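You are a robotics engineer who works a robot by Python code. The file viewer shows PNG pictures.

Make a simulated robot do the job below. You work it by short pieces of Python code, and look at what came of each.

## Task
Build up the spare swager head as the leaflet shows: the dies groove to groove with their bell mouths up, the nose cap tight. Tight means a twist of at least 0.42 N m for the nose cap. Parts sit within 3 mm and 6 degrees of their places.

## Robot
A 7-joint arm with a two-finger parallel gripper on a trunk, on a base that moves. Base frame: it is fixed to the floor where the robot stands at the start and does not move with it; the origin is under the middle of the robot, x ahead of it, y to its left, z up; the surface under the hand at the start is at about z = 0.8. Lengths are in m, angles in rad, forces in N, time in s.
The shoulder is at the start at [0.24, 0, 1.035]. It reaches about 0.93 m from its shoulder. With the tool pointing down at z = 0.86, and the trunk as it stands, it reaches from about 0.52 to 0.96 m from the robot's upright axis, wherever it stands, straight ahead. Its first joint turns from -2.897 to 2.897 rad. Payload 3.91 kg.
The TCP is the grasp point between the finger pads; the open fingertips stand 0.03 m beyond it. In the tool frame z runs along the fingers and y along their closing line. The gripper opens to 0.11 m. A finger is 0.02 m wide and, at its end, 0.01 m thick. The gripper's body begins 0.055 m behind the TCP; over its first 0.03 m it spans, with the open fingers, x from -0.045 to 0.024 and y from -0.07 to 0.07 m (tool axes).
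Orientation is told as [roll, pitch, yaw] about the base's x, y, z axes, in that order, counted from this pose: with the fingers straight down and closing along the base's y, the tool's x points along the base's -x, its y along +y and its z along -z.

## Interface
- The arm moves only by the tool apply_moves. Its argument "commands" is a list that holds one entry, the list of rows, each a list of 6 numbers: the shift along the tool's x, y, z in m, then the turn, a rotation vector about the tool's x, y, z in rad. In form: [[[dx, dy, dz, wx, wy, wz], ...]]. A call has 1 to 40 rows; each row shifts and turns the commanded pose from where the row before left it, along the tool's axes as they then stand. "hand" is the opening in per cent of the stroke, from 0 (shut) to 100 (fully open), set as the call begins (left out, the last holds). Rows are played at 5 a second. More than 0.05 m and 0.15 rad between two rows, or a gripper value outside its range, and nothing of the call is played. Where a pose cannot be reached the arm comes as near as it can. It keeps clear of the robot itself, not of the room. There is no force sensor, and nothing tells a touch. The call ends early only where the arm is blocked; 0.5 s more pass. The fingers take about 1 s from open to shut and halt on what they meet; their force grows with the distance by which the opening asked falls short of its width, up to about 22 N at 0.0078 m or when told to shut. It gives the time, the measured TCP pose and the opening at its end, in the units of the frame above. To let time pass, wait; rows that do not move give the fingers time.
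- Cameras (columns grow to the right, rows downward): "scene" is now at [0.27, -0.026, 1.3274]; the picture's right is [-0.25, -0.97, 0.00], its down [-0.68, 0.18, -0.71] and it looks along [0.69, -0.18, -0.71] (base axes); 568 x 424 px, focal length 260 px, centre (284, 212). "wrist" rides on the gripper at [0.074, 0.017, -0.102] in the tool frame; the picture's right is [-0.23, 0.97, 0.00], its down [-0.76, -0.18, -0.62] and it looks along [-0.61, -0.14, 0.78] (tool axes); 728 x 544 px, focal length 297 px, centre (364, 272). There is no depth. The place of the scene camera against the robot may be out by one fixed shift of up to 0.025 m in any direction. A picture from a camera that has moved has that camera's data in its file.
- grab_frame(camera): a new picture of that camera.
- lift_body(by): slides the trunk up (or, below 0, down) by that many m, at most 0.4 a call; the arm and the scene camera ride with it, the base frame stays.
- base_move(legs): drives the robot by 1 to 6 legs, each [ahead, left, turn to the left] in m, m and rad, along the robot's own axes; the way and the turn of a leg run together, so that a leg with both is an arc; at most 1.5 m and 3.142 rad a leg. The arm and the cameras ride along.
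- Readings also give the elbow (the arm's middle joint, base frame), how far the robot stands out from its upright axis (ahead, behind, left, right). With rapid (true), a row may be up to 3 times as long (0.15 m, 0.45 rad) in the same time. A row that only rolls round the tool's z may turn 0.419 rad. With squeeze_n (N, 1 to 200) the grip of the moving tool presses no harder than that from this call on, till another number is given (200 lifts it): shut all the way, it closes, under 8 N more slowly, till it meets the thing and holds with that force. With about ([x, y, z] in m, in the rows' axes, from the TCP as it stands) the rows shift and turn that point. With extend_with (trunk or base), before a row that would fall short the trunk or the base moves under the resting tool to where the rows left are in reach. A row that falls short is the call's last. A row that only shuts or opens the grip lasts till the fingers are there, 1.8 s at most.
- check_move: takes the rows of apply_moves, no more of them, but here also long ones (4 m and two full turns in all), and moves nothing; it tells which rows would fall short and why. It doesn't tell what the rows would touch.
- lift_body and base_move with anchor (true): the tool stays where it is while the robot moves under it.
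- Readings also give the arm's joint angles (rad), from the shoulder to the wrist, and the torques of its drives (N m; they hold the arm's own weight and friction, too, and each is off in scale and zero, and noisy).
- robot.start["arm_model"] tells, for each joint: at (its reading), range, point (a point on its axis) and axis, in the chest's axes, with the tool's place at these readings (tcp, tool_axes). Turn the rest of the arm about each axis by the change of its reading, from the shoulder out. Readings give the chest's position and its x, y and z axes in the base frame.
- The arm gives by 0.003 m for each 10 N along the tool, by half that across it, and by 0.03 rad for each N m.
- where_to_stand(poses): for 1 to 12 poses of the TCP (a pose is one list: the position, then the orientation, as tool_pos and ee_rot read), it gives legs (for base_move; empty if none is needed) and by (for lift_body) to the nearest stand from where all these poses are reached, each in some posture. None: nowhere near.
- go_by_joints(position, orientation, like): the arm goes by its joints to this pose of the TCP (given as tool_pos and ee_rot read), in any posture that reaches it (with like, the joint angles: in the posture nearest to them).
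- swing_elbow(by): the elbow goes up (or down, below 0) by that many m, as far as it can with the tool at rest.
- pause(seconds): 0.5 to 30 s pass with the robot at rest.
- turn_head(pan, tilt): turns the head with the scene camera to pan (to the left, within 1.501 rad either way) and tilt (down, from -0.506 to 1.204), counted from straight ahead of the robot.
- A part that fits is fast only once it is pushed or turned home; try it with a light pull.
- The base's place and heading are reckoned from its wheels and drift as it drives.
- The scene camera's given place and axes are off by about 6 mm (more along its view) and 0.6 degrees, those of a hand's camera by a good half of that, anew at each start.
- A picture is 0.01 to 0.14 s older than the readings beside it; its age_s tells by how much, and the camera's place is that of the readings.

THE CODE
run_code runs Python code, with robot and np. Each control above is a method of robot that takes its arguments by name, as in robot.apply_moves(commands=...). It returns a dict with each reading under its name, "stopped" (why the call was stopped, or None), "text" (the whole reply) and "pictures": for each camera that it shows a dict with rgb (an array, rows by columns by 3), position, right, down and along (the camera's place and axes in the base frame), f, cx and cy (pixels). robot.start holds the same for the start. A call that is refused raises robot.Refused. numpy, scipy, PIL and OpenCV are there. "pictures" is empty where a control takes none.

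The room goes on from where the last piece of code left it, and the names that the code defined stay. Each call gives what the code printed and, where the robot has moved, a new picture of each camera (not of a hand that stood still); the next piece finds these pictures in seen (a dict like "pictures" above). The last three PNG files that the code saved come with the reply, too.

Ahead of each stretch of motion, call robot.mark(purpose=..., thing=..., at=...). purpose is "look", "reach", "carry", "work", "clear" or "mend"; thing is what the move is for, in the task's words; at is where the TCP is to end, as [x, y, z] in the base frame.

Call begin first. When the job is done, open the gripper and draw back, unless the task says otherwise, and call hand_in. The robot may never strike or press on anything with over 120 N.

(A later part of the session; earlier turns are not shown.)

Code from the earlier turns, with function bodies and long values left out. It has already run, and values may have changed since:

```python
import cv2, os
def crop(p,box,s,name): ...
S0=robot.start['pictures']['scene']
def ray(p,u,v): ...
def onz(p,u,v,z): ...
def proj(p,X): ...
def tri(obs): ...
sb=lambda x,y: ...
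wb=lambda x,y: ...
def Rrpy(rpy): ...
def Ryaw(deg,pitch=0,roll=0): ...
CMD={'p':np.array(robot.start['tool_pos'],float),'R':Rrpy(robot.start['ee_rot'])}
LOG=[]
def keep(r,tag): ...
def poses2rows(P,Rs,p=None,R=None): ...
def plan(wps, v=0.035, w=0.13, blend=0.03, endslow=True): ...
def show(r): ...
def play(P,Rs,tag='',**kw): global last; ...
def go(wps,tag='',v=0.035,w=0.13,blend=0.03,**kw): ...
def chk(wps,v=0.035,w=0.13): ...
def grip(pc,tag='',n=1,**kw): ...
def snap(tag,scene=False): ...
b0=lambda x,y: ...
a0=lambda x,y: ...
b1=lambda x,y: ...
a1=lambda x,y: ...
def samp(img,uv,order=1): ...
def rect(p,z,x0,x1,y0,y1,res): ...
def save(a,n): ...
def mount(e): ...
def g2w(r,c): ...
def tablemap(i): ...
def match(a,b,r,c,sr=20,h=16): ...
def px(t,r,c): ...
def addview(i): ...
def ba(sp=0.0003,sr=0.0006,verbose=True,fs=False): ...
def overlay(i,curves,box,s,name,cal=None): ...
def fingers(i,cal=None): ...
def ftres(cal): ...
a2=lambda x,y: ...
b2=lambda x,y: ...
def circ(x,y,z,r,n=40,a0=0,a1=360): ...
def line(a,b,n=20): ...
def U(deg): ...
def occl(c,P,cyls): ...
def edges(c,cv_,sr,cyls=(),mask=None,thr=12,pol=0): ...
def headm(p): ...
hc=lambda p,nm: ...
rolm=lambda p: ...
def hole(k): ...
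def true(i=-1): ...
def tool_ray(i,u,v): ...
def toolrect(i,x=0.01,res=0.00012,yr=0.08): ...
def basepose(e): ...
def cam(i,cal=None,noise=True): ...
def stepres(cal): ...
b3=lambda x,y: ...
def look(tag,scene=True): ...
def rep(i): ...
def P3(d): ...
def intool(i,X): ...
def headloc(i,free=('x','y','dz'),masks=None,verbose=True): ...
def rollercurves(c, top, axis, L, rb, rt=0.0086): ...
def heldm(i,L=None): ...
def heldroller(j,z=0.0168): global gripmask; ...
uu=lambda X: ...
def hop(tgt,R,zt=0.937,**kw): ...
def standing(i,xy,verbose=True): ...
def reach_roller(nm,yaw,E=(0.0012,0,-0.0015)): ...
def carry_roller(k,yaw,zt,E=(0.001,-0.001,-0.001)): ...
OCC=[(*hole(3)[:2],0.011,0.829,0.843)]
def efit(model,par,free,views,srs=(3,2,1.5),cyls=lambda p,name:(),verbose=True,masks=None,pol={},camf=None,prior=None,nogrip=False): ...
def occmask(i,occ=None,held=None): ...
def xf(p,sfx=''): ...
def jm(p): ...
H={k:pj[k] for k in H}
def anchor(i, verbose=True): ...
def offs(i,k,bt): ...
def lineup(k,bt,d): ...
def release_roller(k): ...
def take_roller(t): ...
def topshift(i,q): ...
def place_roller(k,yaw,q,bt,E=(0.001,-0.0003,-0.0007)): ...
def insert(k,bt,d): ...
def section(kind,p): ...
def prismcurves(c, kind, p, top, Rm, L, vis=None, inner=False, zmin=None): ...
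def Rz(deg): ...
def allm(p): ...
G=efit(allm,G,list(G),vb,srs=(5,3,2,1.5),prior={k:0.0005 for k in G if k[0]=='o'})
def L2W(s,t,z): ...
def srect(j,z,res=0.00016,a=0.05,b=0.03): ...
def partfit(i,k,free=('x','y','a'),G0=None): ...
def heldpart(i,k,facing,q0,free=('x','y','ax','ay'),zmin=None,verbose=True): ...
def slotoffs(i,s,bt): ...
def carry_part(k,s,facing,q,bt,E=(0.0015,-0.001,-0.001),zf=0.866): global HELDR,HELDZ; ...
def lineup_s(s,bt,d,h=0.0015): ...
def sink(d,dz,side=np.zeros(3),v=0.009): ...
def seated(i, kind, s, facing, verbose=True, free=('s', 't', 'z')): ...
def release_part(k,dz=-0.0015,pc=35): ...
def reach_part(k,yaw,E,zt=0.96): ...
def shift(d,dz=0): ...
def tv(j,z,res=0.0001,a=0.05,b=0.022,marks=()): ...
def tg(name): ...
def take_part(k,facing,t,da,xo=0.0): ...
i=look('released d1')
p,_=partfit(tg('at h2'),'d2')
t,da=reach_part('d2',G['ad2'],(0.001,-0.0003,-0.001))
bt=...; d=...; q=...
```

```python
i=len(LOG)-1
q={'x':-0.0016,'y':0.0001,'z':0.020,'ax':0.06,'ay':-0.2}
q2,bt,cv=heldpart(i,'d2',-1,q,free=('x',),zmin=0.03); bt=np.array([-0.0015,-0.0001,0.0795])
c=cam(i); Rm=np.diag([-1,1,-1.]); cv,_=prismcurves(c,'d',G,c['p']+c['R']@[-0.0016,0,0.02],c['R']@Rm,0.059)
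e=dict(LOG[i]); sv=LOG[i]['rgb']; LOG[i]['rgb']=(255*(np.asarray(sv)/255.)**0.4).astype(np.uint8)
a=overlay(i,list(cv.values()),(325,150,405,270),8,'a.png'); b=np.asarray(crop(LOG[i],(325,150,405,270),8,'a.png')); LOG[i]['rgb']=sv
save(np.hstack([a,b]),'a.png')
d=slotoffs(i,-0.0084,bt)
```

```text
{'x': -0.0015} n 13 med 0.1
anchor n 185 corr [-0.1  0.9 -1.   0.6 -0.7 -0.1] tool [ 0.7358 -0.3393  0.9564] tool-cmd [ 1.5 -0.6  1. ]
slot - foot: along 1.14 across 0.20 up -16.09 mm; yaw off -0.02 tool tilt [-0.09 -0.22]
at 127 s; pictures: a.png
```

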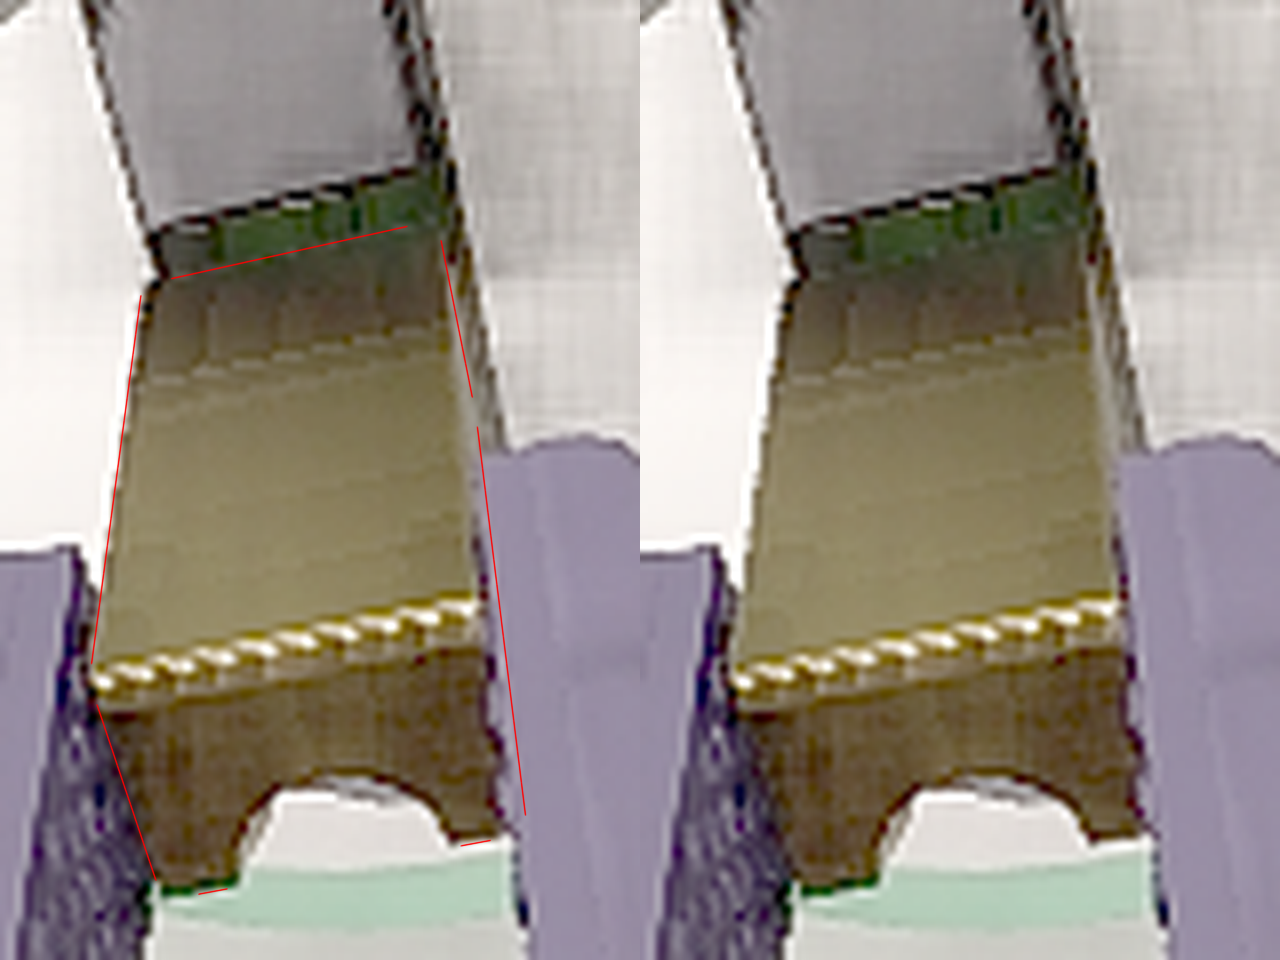

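```python
bt=np.array([-0.0015,0.0001,0.0795])
d=lineup_s(-0.0084,bt,d,h=0.0118)
if abs(d@U(H['as']+90))<0.0012 and abs(d@U(H['as']))<0.0012:
    sink(d*0.9,-0.030,v=0.008); i=look('half in'); d=slotoffs(i,-0.0084,bt)
    q2,bt2,cv=heldpart(i,'d2',-1,q,free=('x',),zmin=0.012); overlay(i,list(cv.values()),(290,120,450,290),5,'a.png')
```

```text
t 127.7 pos [0.734, -0.3379, 0.9517] rot [-0.06  0.29 75.46] w 0.0239 stop None | err mm [-0.4 -0.4  0.5] deg [-0.29  0.02  0.09]
   q [-0.079, 1.801, 1.531, 1.319, 1.354, 1.662, 0.569] tq [0.13, 18.69, -10.84, -1.94, 0.06, -0.02, 0.07] elbow [0.5942, -0.0082, 1.1195]
anchor n 181 corr [ 0.4  0.2  0.2  0.7 -0.   0. ] tool [ 0.7352 -0.3379  0.9517] tool-cmd [ 0.8 -0.4  0.5]
slot - foot: along -0.09 across -0.81 up -11.37 mm; yaw off 0.10 tool tilt [ 0.   -0.24]
t 129.2 pos [0.7368, -0.3386, 0.9227] rot [-0.06  0.29 75.46] w 0.0239 stop None | err mm [ 1.7 -0.8  1.5] deg [-0.29  0.02  0.09]
   q [-0.082, 1.763, 1.56, 1.34, 1.384, 1.62, 0.56] tq [-0.03, 18.62, -10.94, -1.12, 0.07, -0.11, -0.02] elbow [0.5922, -0.0073, 1.102]
anchor n 168 corr [-0.7 -0.5 -0.7  0.9  0.1  0. ] tool [ 0.7364 -0.3387  0.9216] tool-cmd [ 1.3 -0.9  0.4]
slot - foot: along 0.34 across 0.47 up 18.77 mm; yaw off 0.06 tool tilt [-0.04 -0.23]
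{'x': -0.0015} n 4 med 0.04
at 129 s; pictures: scene, wrist, a.png
```

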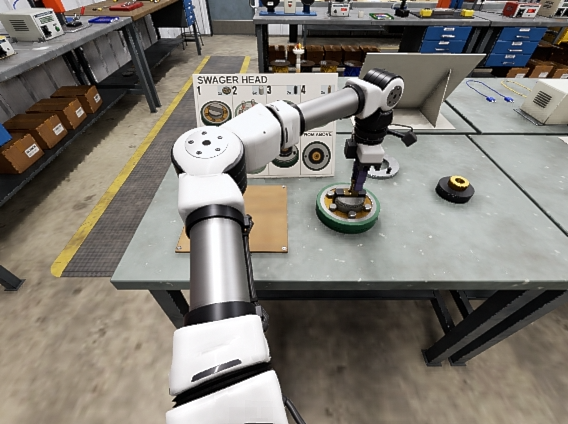

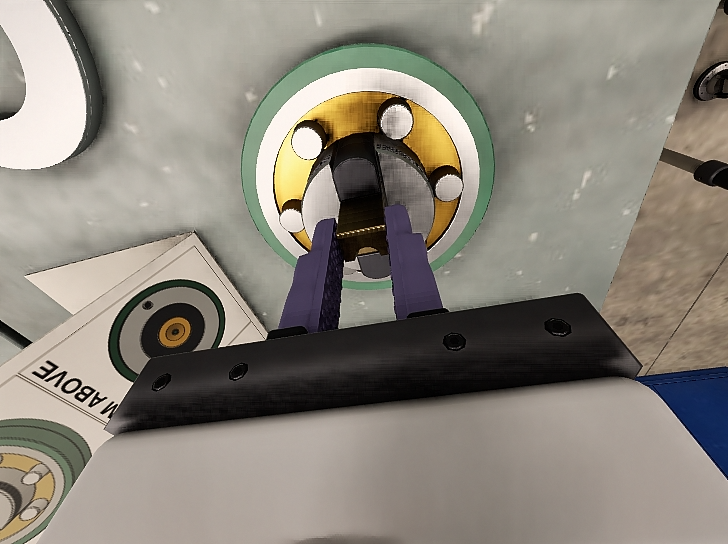

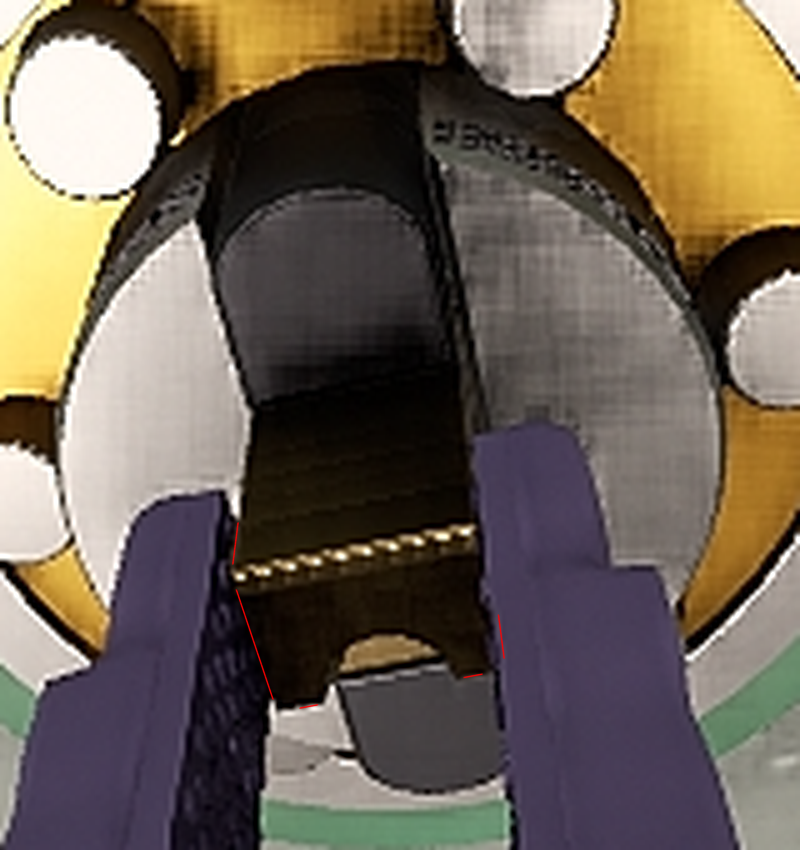

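```python
sink(U(H['as'])*0.0007,0.8968-cam(-1)['p'][2],v=0.008); i=look('in'); d=slotoffs(i,-0.0084,bt)
q2,bt2,cv=heldpart(i,'d2',-1,q,free=('x',),zmin=0.012); overlay(i,list(cv.values()),(290,120,450,290),5,'a.png');
```

```text
t 130.7 pos [0.7353, -0.3395, 0.9037] rot [-0.29  0.29 75.4 ] w 0.0239 stop None | err mm [ 0.  -2.4  7.3] deg [-0.35 -0.2   0.03]
   q [-0.087, 1.738, 1.58, 1.358, 1.407, 1.59, 0.552] tq [1.14, 13.89, -5.62, 0.13, -0.24, 0.16, 0.04] elbow [0.5992, -0.005, 1.0912]
anchor n 164 corr [ 0.4  0.2 -0.8  0.7  0.7  0. ] tool [ 0.7359 -0.339   0.9021] tool-cmd [ 0.7 -1.8  5.7]
slot - foot: along 0.83 across 0.46 up 38.27 mm; yaw off 0.06 tool tilt [ 0.19 -0.35]
{'x': -0.0015} n 4 med 0.1
at 131 s; pictures: scene, wrist, a.png
```

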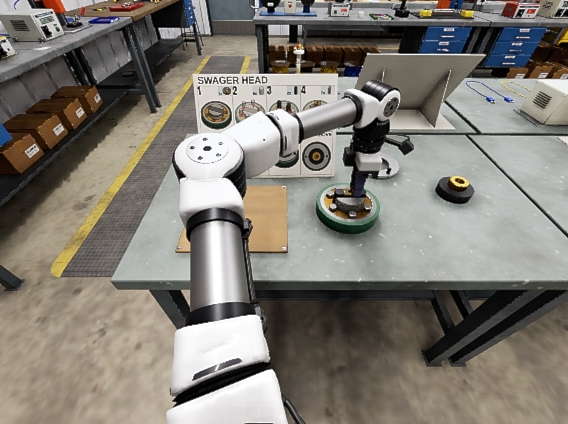

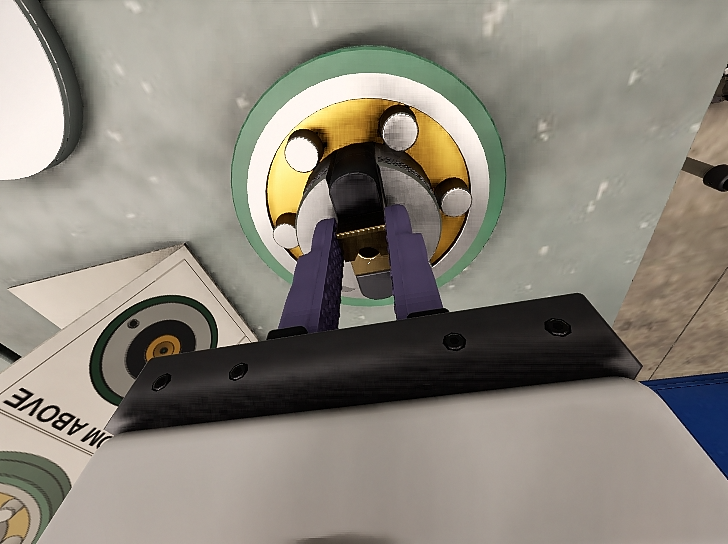

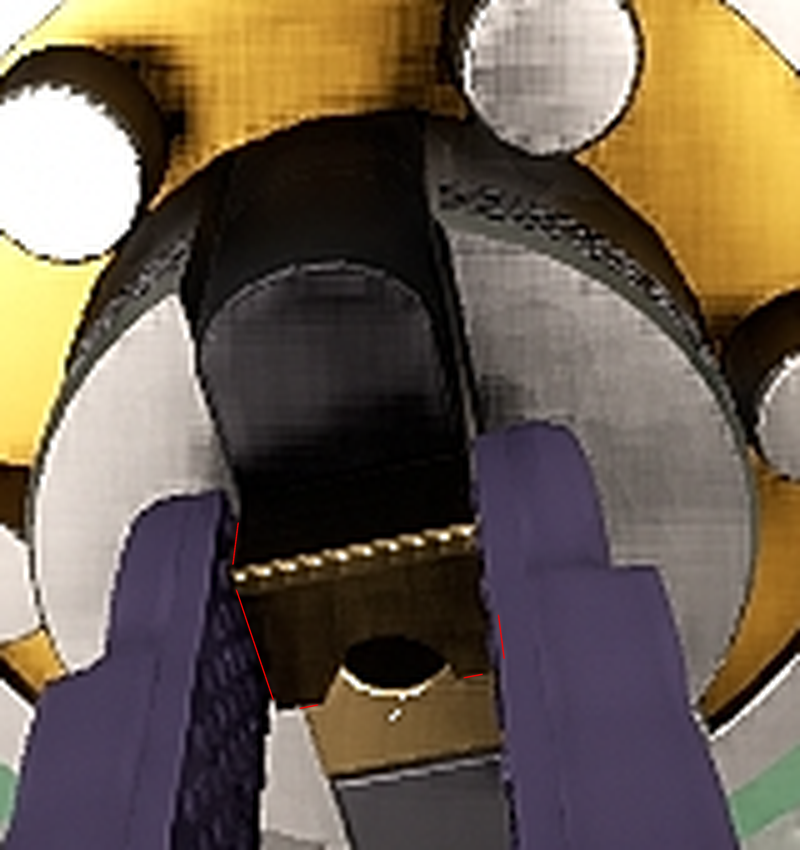

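```python
robot.mark(purpose='clear',thing='die',at=list(CMD['p']+[0,0,0.0058]))
play([CMD['p']+[0,0,0.0058]]*4,[CMD['R']]*4,hand=35)
i=look('released d2'); OCC.append((*L2W(-0.0088,0,0)[:2],0.015,0.829,0.871)); anchor(i)
save(np.vstack([tv(i,z,marks=(-0.041,-0.018,0,0.018,0.041)) for z in(0.870,)]),'a.png')
crop(LOG[i],(290,130,450,310),6,'b.png')
crop(LOG[tg('at d2')],(0,130,240,380),4.5,'c.png')
```

```text
t 131.6 pos [0.7361, -0.3404, 0.9048] rot [ 0.23  0.17 75.57] w 0.0389 stop None | err mm [ 0.8 -3.3  2.6] deg [-0.11  0.26  0.2 ]
   q [-0.084, 1.74, 1.58, 1.351, 1.401, 1.597, 0.553] tq [0.17, 18.02, -9.93, -1.55, -0.05, 0.03, 0.08] elbow [0.5944, -0.0065, 1.0897]
anchor n 151 corr [-0.3  0.7 -1.6  1.  -1.   0. ] tool [ 0.7363 -0.3393  0.903 ] tool-cmd [ 1.  -2.1  0.8]
at 132 s; pictures: scene, wrist, a.png, b.png, c.png
```

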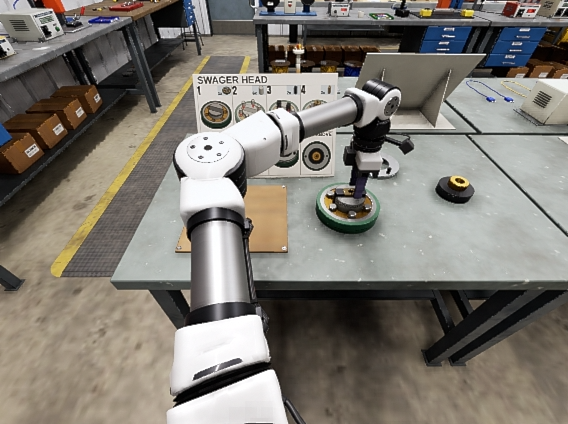

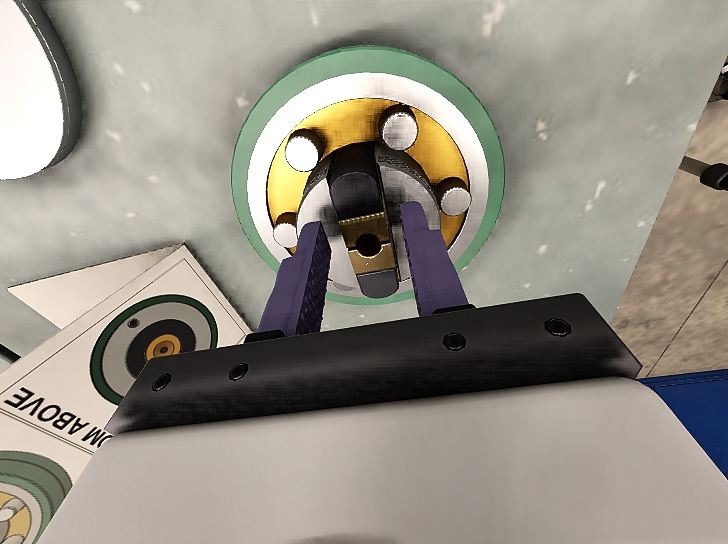

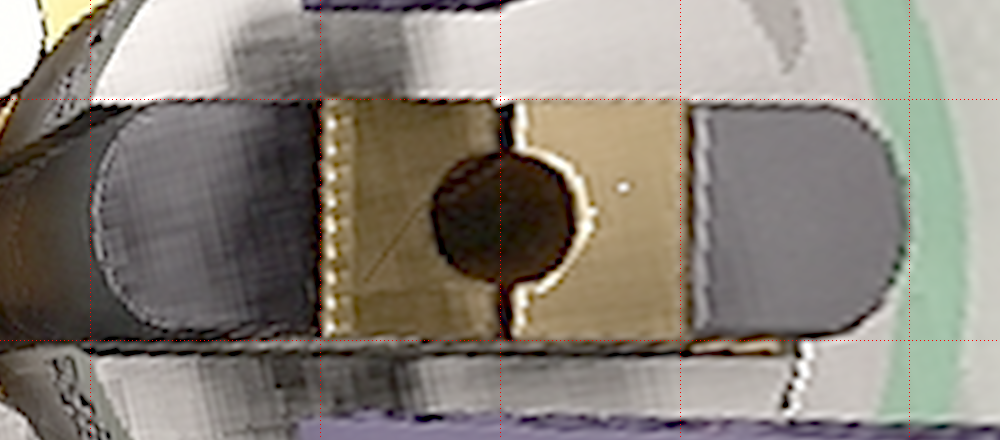

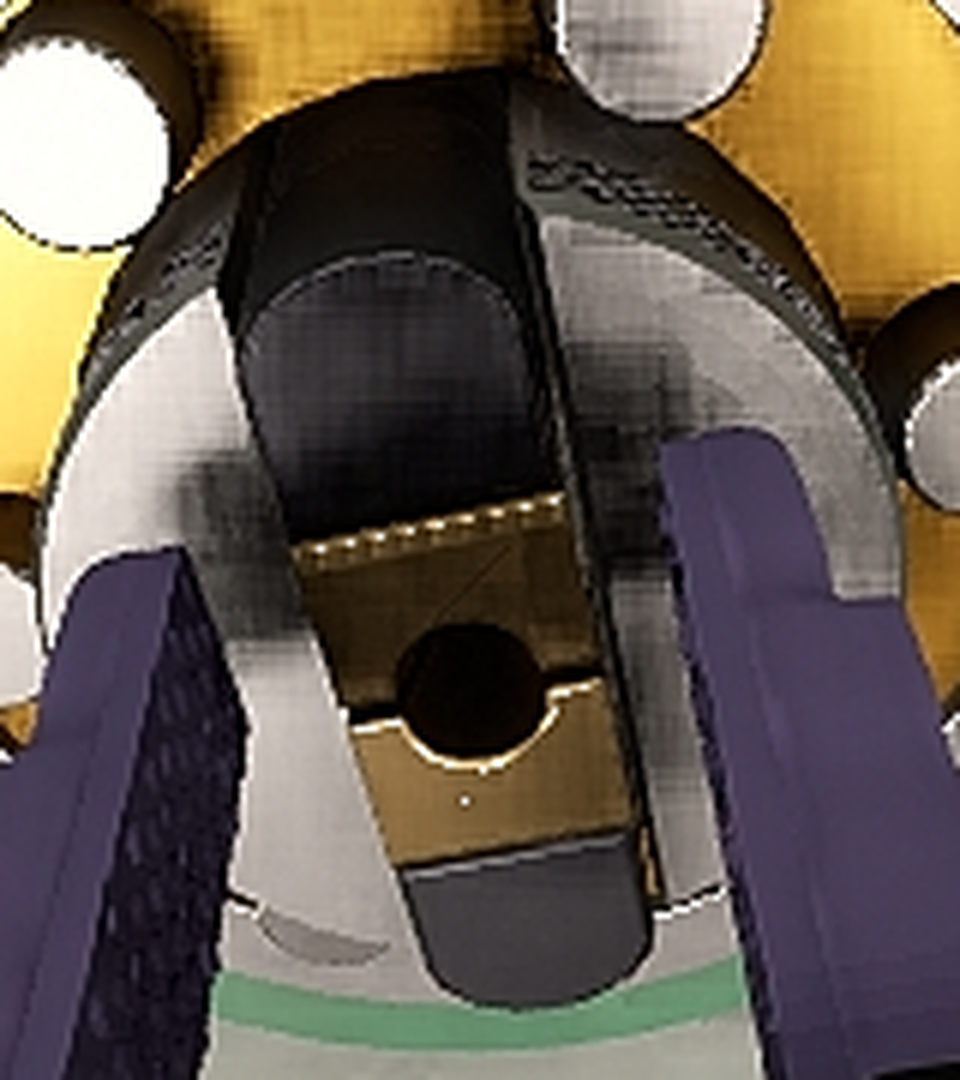

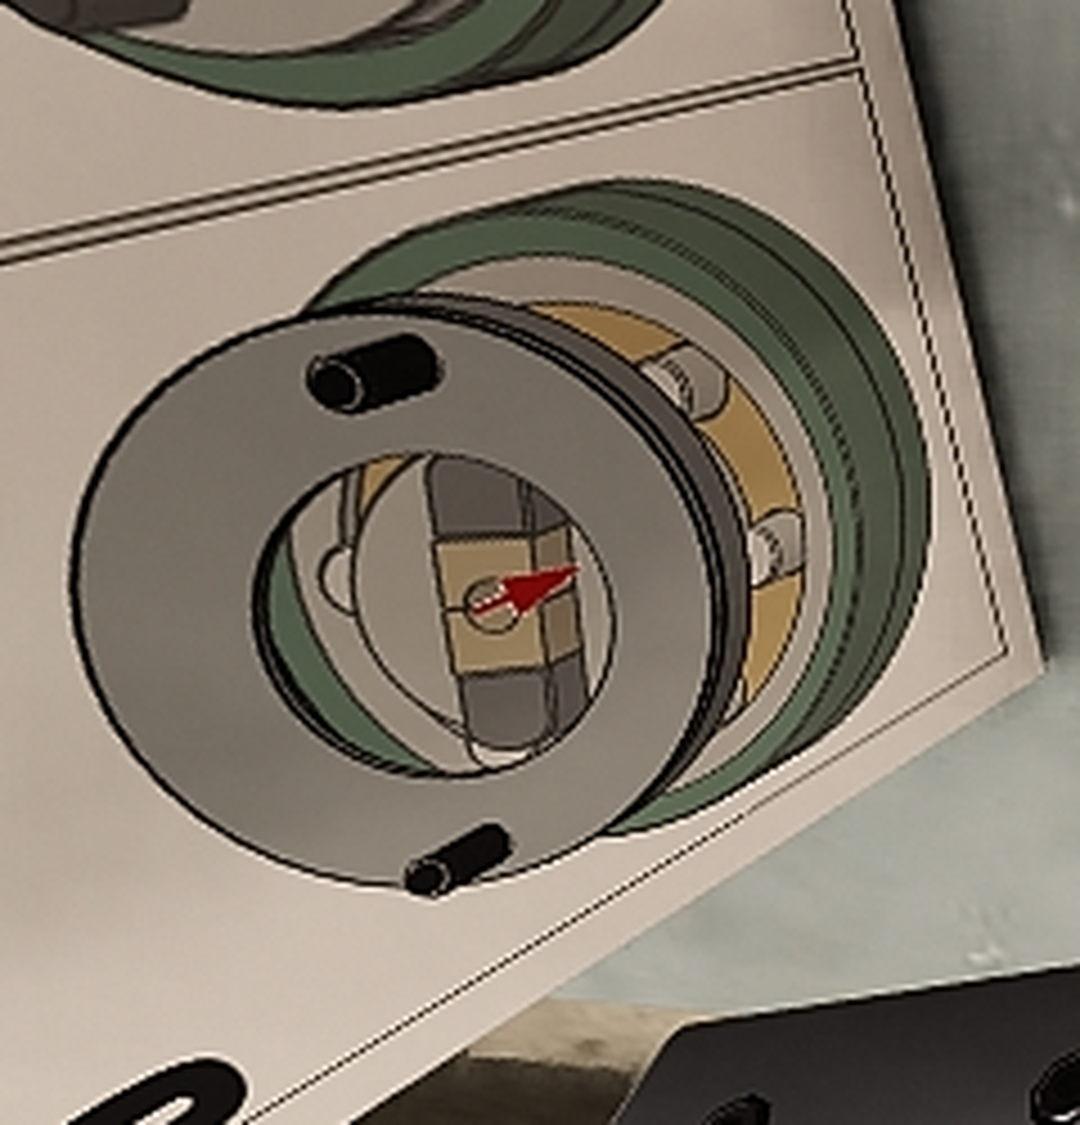

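```python
OCC_all=list(OCC)
def reanchor(js,occ):
    OCC[:]=occ
    for j in js: anchor(j,False)
    OCC[:]=OCC_all
reanchor([0,1,2,7,8,9,10],[]); reanchor([13,25,26,27,38,39,40,tg('pre slot h2')],OCC_all[:6]); 
crop(LOG[7],(0,200,220,390),6,'a.png'); crop(LOG[tg('pre slot h2')],(0,0,200,200),5,'b.png'); crop(LOG[27],(0,330,160,460),7,'c.png')
print(tg('pre slot h2'))
```

```text
44
at 132 s; pictures: a.png, b.png, c.png
```

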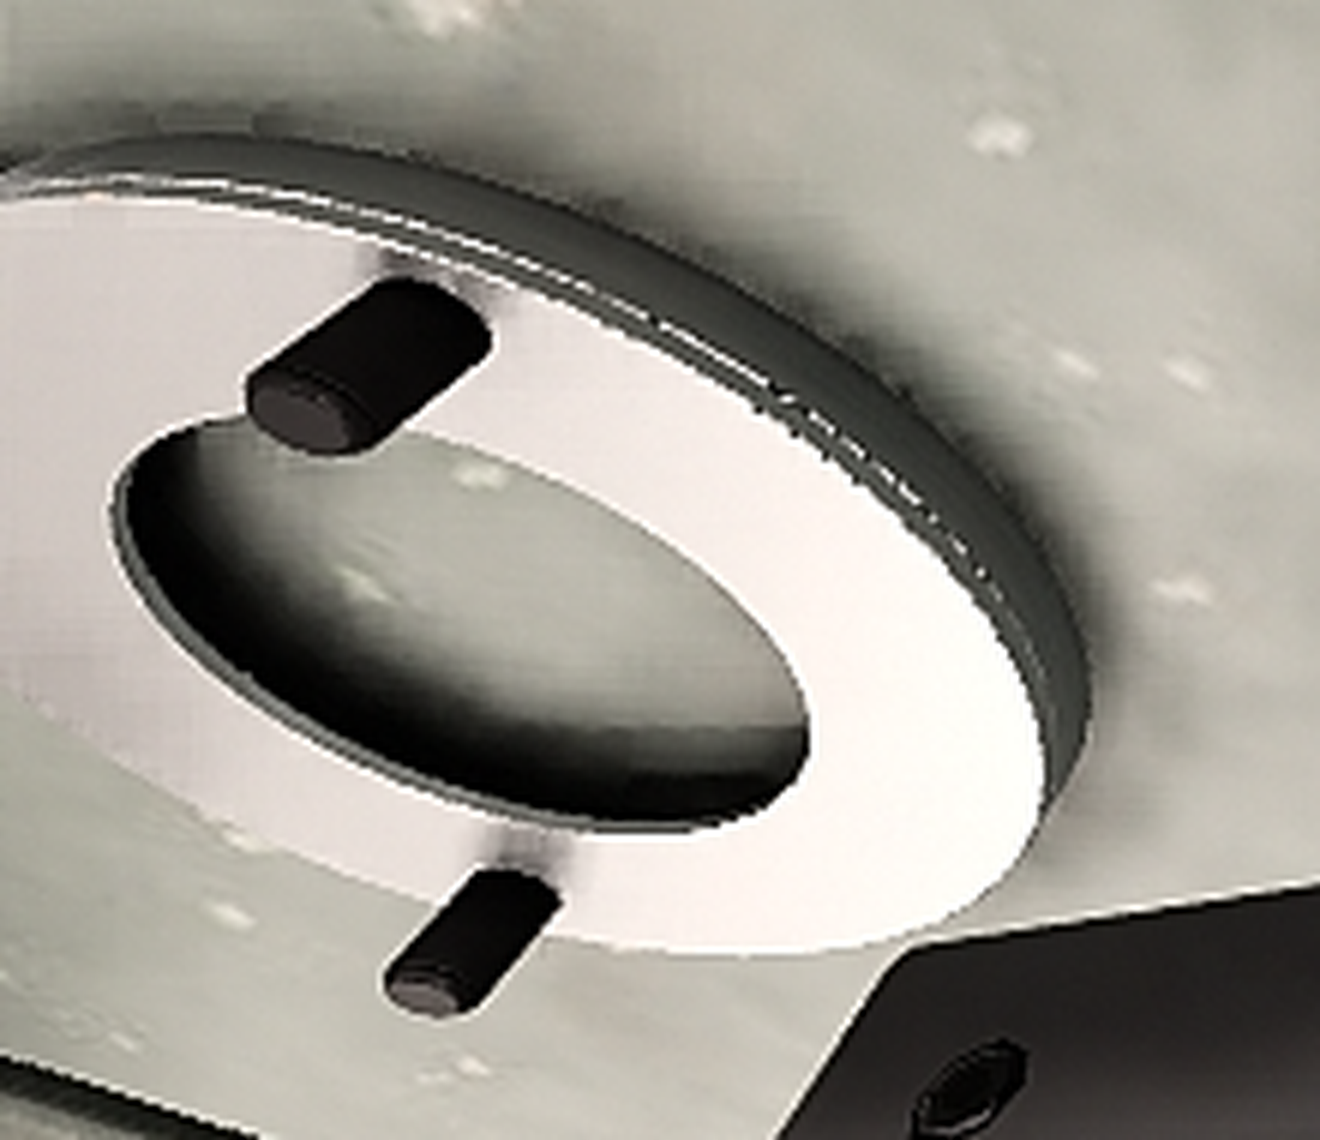

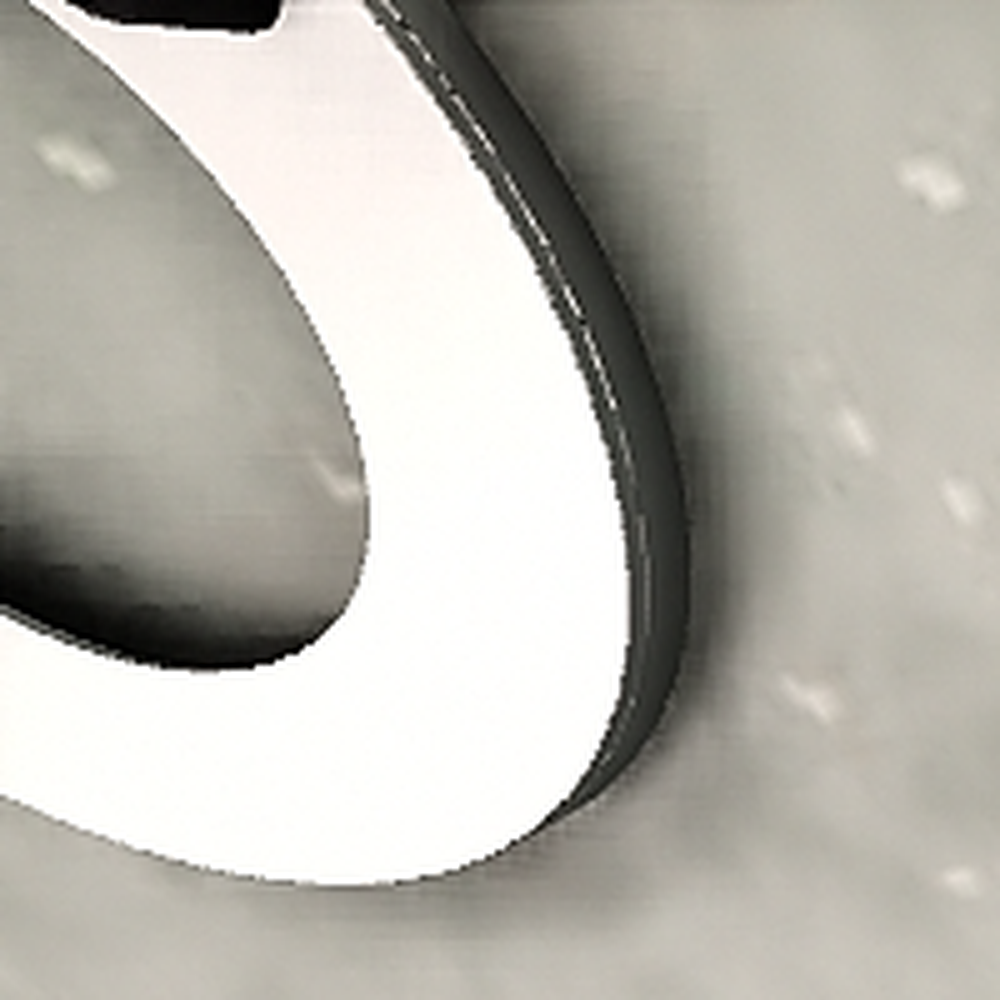

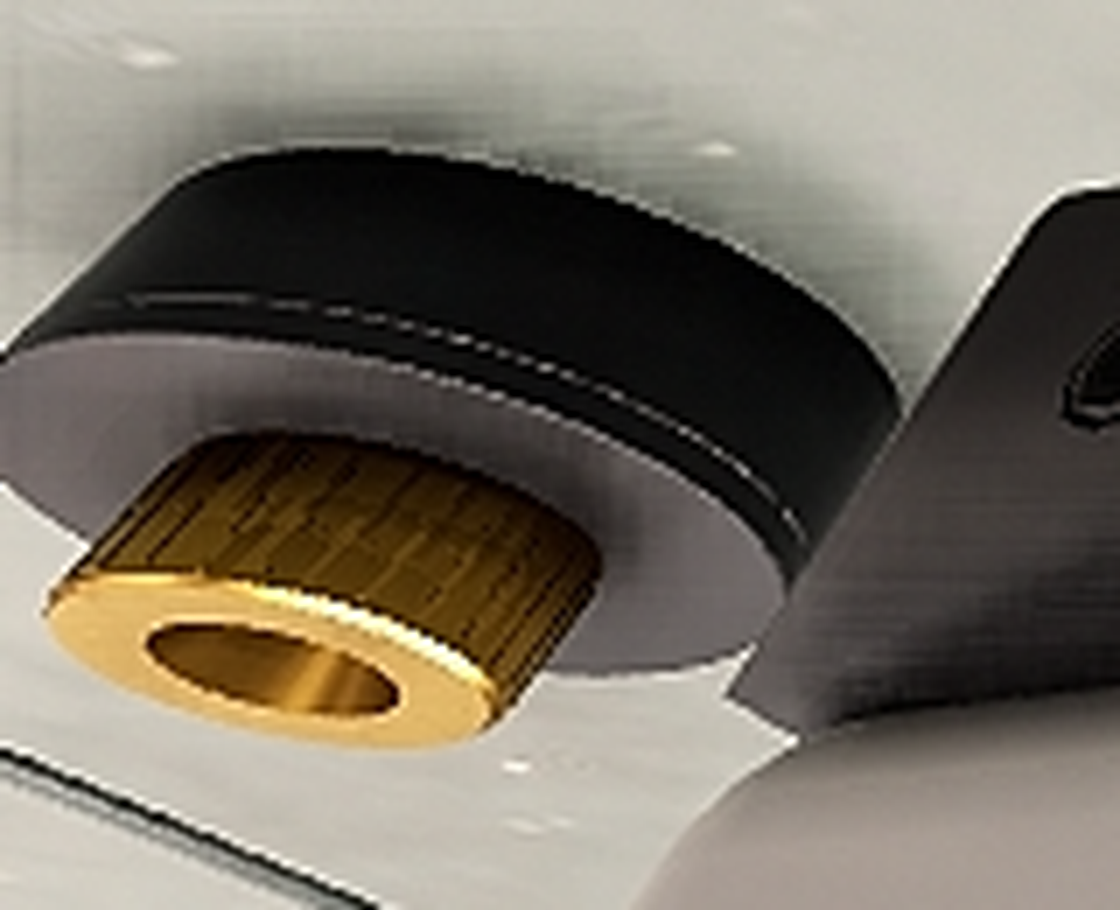

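```python
c7=lambda x,y:(x/6,200+y/6)
pA,e=tri([(cam(7),*c7(302,420)),(cam(0),*a0(664,605)),(cam(1),154,334)]);print('pinA',pA,e)
pB=onz(cam(7),*c7(422,995),pA[2]);print('pinB',pB,np.linalg.norm(pA-pB),0.5*(pA+pB))
def cylsil(c,x,y,r,z0,z1,pre,bot=True,top=True,n=30):
    d=c['position'][:2]-[x,y]; a=np.degrees(np.arctan2(d[1],d[0])); D=np.linalg.norm(d); o={}
    if D>r:
        al=np.degrees(np.arccos(r/D))
        if bot: o[pre+'b']=circ(x,y,z0,r,n,a-al*0.95,a+al*0.95)
        for sg in(-1,1): q=np.array([x,y,0])+U(a+sg*al)*r; o[pre+'s%d'%sg]=line(q+[0,0,z0+0.002],q+[0,0,z1-0.002],8)
    else: al=0
    if top: o[pre+'t']=circ(x,y,z1,r,n,a+al+4,a+360-al-4)
    return o
def ringc(c,p):
    x,y=p['x'],p['y']; o={'o':circ(x,y,p['z'],p['ro'],100),'i':circ(x,y,p['z'],p['ri'],70)}
    o.update({k:v for k,v in cylsil(c,x,y,p['rs'],p['z']-p['h'],p['z'],'k',top=False,n=50).items() if k=='kb'})
    for sg in(-1,1):
        q=np.array([x,y,0])+U(p['a'])*sg*p['rq']; o.update(cylsil(c,q[0],q[1],p['rp'],p['z'],p['z']+p['hp'],'p%d'%sg,n=12))
    return o
vr=[0,1,7,8,9,13,44]; CC={j:cam(j) for j in vr+[25,26,27]}
cen=0.5*(pA+pB)
RG={'x':cen[0],'y':cen[1],'z':0.813,'ro':0.074,'ri':0.044,'rs':0.075,'h':0.016,'a':np.degrees(np.arctan2(*(pB-pA)[1::-1])),'rq':np.linalg.norm(pA-pB)/2,'rp':0.006,'hp':pA[2]-0.813}
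rm=lambda p:{k+'@%d'%j:v for j in vr for k,v in ringc(CC[j],p).items()}
RG=efit(rm,RG,list(RG),vr,srs=(8,5,3,2,1.5))
overlay(7,ringc(CC[7],RG).values(),(0,200,220,390),5,'a.png')
def capc(c,p):
    x,y=p['x'],p['y']; o={'hole':circ(x,y,p['zt'],p['rh'],40),'lid':circ(x,y,p['zl'],p['rl'],70)}
    o.update(cylsil(c,x,y,p['rb'],p['zl'],p['zt']-0.0007,'n')); o.update(cylsil(c,x,y,p['rc'],p['z0'],p['zl']-0.003,'c',top=False,n=50)); return o
X,e=tri([(cam(0),*a0(128,476)),(cam(27),274/7,330+669/7)]); print('cap top',X,e)
CP={'x':X[0],'y':X[1],'zt':X[2],'rh':0.0135,'zl':X[2]-0.022,'rl':0.05,'rb':0.025,'rc':0.051,'z0':0.797}
vc=[0,1,25,26,27]
cm=lambda p:{k+'@%d'%j:v for j in vc for k,v in capc(CC[j],p).items()}
CP=efit(cm,CP,list(CP),vc,srs=(8,5,3,2,1.5),cyls=lambda p,nm:[(p['x'],p['y'],p['rb'],p['zl'],p['zt'])] if nm.startswith('lid') else [])
overlay(27,capc(CC[27],CP).values(),(0,330,160,460),6,'b.png');overlay(0,capc(CC[0],CP).values(),(0,195,100,275),8,'c.png');
```

```text
pinA [ 0.8489 -0.5219  0.8319] [0.0017057467512868192, 0.002080547359475056, 0.00038806891481342313]
pinB [ 0.9761 -0.5123  0.8319] 0.12753887851579987 [ 0.9125 -0.5171  0.8319]
{'x': 0.9142, 'y': -0.5182, 'z': 0.812, 'ro': 0.0738, 'ri': 0.042, 'rs': 0.0738, 'h': 0.0149, 'a': 5.4954, 'rq': 0.063, 'rp': 0.0063, 'hp': 0.0187} n 1140 med 0.25
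cap top [ 0.729  -0.6748  0.8447] [0.00012070208720661947, 0.00012070208720649109]
{'x': 0.7293, 'y': -0.6752, 'zt': 0.845, 'rh': 0.0136, 'zl': 0.8249, 'rl': 0.0479, 'rb': 0.025, 'rc': 0.0477, 'z0': 0.7973} n 950 med 0.12
at 132 s; pictures: a.png, b.png, c.png
```

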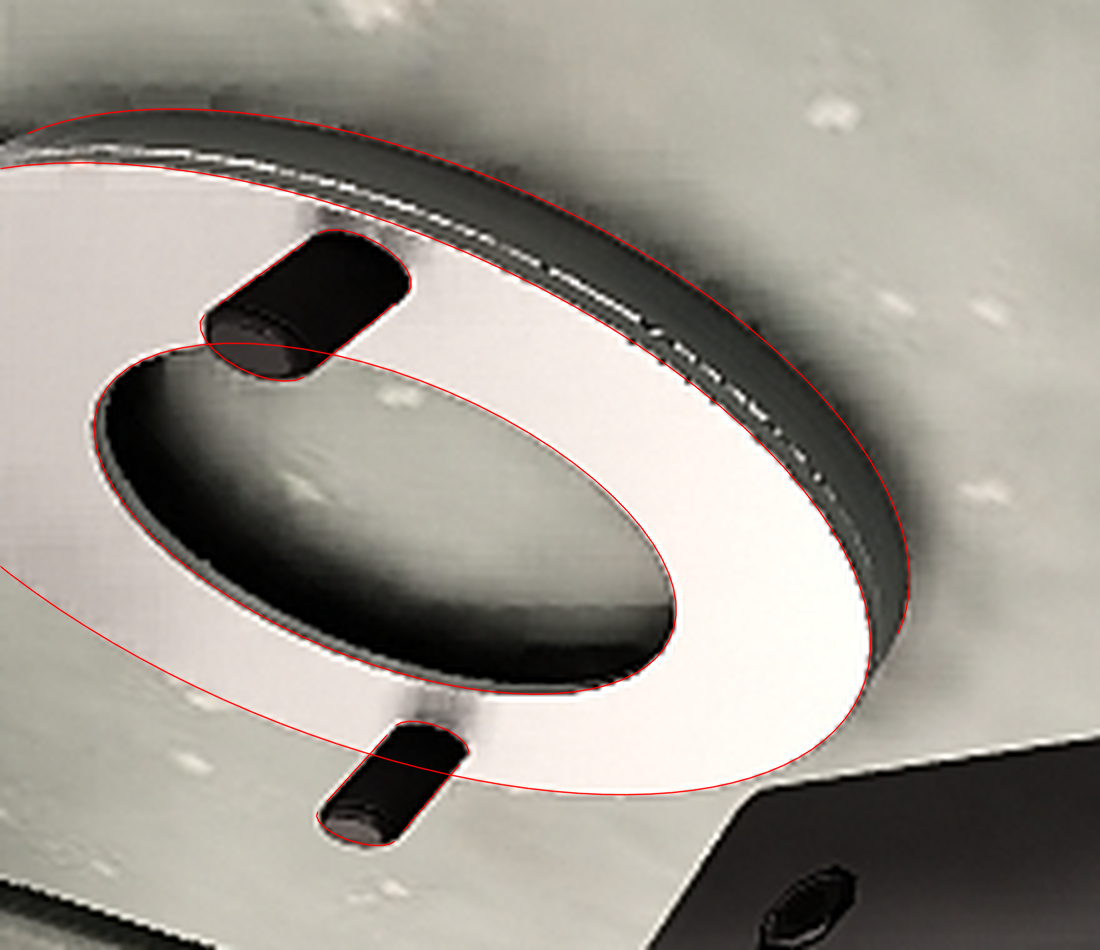

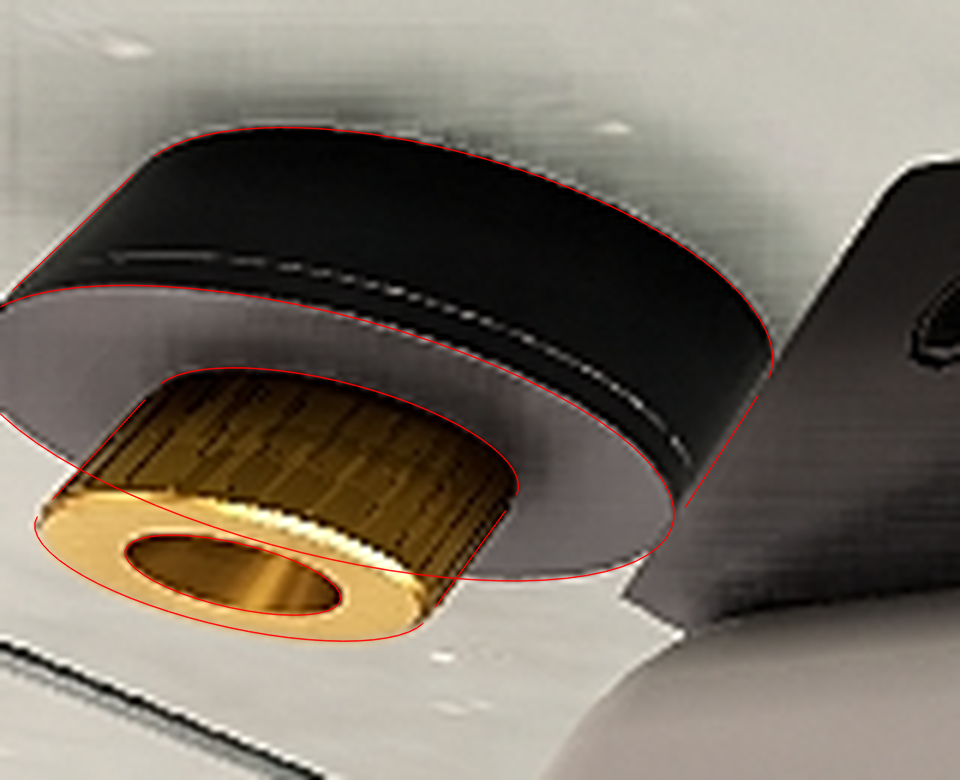

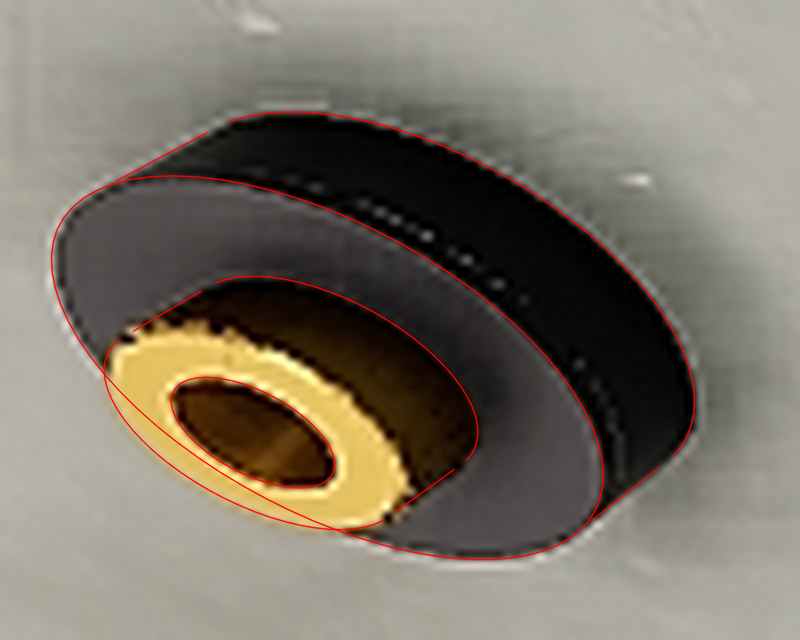

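```python
pinA=np.array([RG['x'],RG['y'],0])-U(RG['a'])*RG['rq']
def pose(p,yaw): return [float(p[0]),float(p[1]),float(p[2]),0.,0.,float(np.radians((yaw+180)%360-180))]
ps=[pose([*pinA[:2],0.847],95.5),pose([*pinA[:2],0.95],95.5),pose(L2W(-0.063,0,0.883),165.4),pose([CP['x'],CP['y'],0.86],240),pose([CP['x'],CP['y'],0.95],240),pose(L2W(0,0,0.915),265),pose(L2W(0,0,0.915),-50)]
r=robot.where_to_stand(poses=ps); print(r['text'])
print(chk([(CMD['p']+[0,0,0.05],CMD['R']),((*pinA[:2],0.95),Ryaw(95.5)),((*pinA[:2],0.847),Ryaw(95.5))]))
print(last['text'])
for uv in((150,281),(300,281),(500,281)): X=onz(S0,*uv,0.797); print(X,uu(X))
for uv in((10,12.5),(660,37)): X=onz(cam(0),*uv,0.797); print(X,uu(X))
```

```text
legs: [[0.15, -0.225, 0.0]]
by: 0.0
would fall short: row 6, 7, 8, 9 (row 6: the arm is stretched; short by 0.006 m and 0.017 rad; no clear posture reaches the last pose from here; it does with the base 0.2 m ahead and 0.0 to the left; with extend_with the robot looks for a place from which the rows are in reach)
time_s: 131.6
tool_pos: [0.7361, -0.3404, 0.9048]
ee_rot: [0.004, 0.003, 1.319]
grip_width: 0.0389
joint angles: [-0.084, 1.74, 1.58, 1.351, 1.401, 1.597, 0.553]
joint torques: [0.17, 18.02, -9.93, -1.55, -0.05, 0.03, 0.08]
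elbow: [0.5944, -0.0065, 1.0897]
joints allow a turn about the tool's z of: [2.443, -3.665]
trunk travel left (down, up): [-0.55, 0.132]
robot x, y, heading: [0.0, 0.0002, 0.001]
stands out: [0.797, 0.34, 0.34, 0.433]
chest position: [0.1395, -0.0003, 1.0316]
chest axes: [[1.0, 0.0, 0.0], [0.0, 1.0, 0.0], [0.0, 0.0, 1.0]]
head pan, tilt: [-0.255, 0.784]
[0.6464 0.1922 0.797 ] 0.5770594388958854
[ 0.5601 -0.1393  0.797 ] 0.5771234110704212
[ 0.4451 -0.5812  0.797 ] 0.577208707303136
[ 0.4746 -0.4744  0.797 ] 0.5788981103473422
[0.6639 0.2563 0.797 ] 0.577861613765668
at 132 s; pictures: scene, wrist
```

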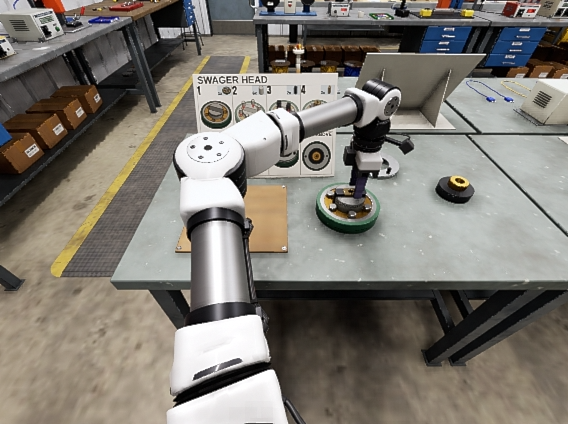

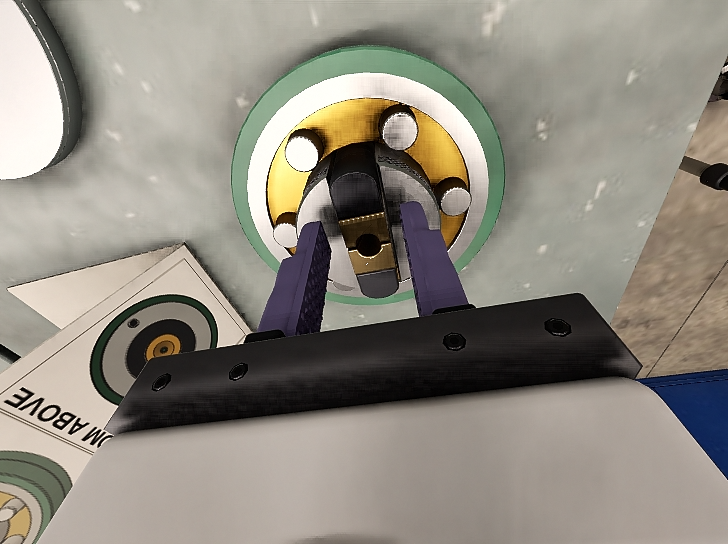

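```python
j=tg('pre slot d2'); crop(LOG[j],(590,0,728,400),2.6,'a.png')
print('thing',onz(cam(j),707,82,0.0),onz(cam(j),707,82,0.1),'bar',onz(cam(j),700,168,0.0),onz(cam(j),630,143,0.0))
for uv in((432,365),(461,365),(205,366)): X=onz(S0,*uv,0.0); print('leg',X,uu(X))
ims=[]
for j in(tg('pre slot d2'),tg('pre hole1'),tg('pre hole0'),0):
    ims.append(rect(cam(j),0.0,-0.6,0.7,-1.2,0.4,0.004))
save(np.vstack([np.hstack(ims[:2]),np.hstack([ims[3],rect(S0,0.0,-0.6,0.7,-1.2,0.4,0.004)])]),'b.png')
```

```text
thing [-0.1691  0.17    0.    ] [-0.0871  0.1152  0.1   ] bar [-0.1935  0.4759  0.    ] [0.0313 0.2632 0.    ]
leg [ 0.4357 -0.7648  0.    ] 0.6144493280310253
leg [ 0.4025 -0.8925  0.    ] 0.6144739679030067
leg [0.6917 0.2347 0.    ] 0.6102147922436701
at 132 s; pictures: a.png, b.png
```

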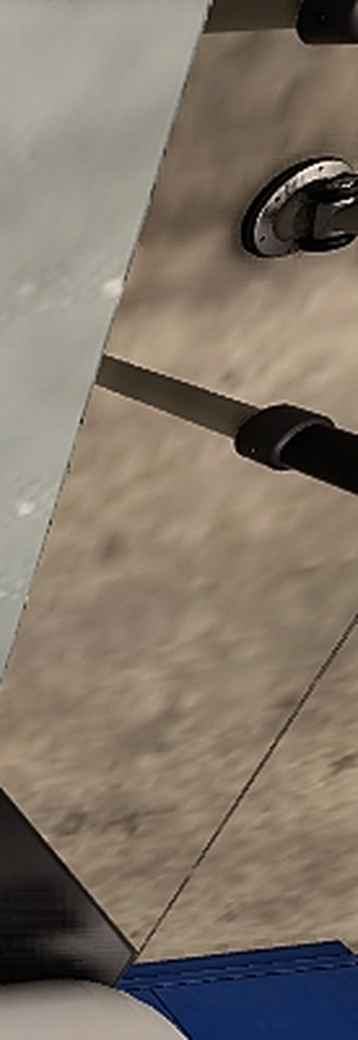

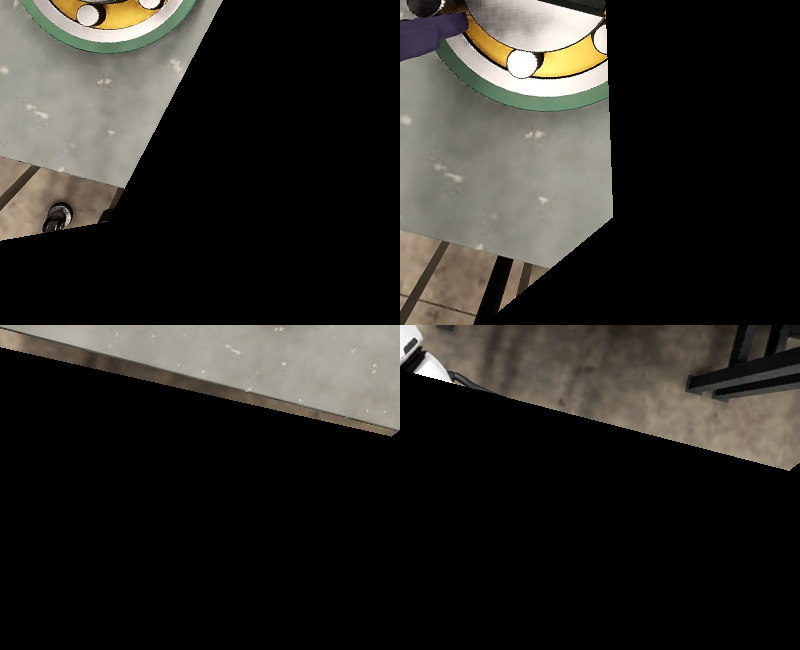

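```python
robot.mark(purpose='look',thing='floor to the right, on the way to the ring',at=list(CMD['p']))
r=robot.turn_head(pan=-1.2,tilt=1.15); print(r['stopped'],r['head pan, tilt'])
s=robot.grab_frame(camera='scene')['pictures']['scene']
im=rect(s,0.0,-0.6,0.7,-1.2,0.4,0.002)
cv2.circle(im,(int((0.4+0.30)/0.002),int((0.7-0.02)/0.002)),170,(255,0,0),1); save(im,'a.png')
```

```text
None [-1.199, 1.15]
at 133 s; pictures: scene, wrist, a.png
```

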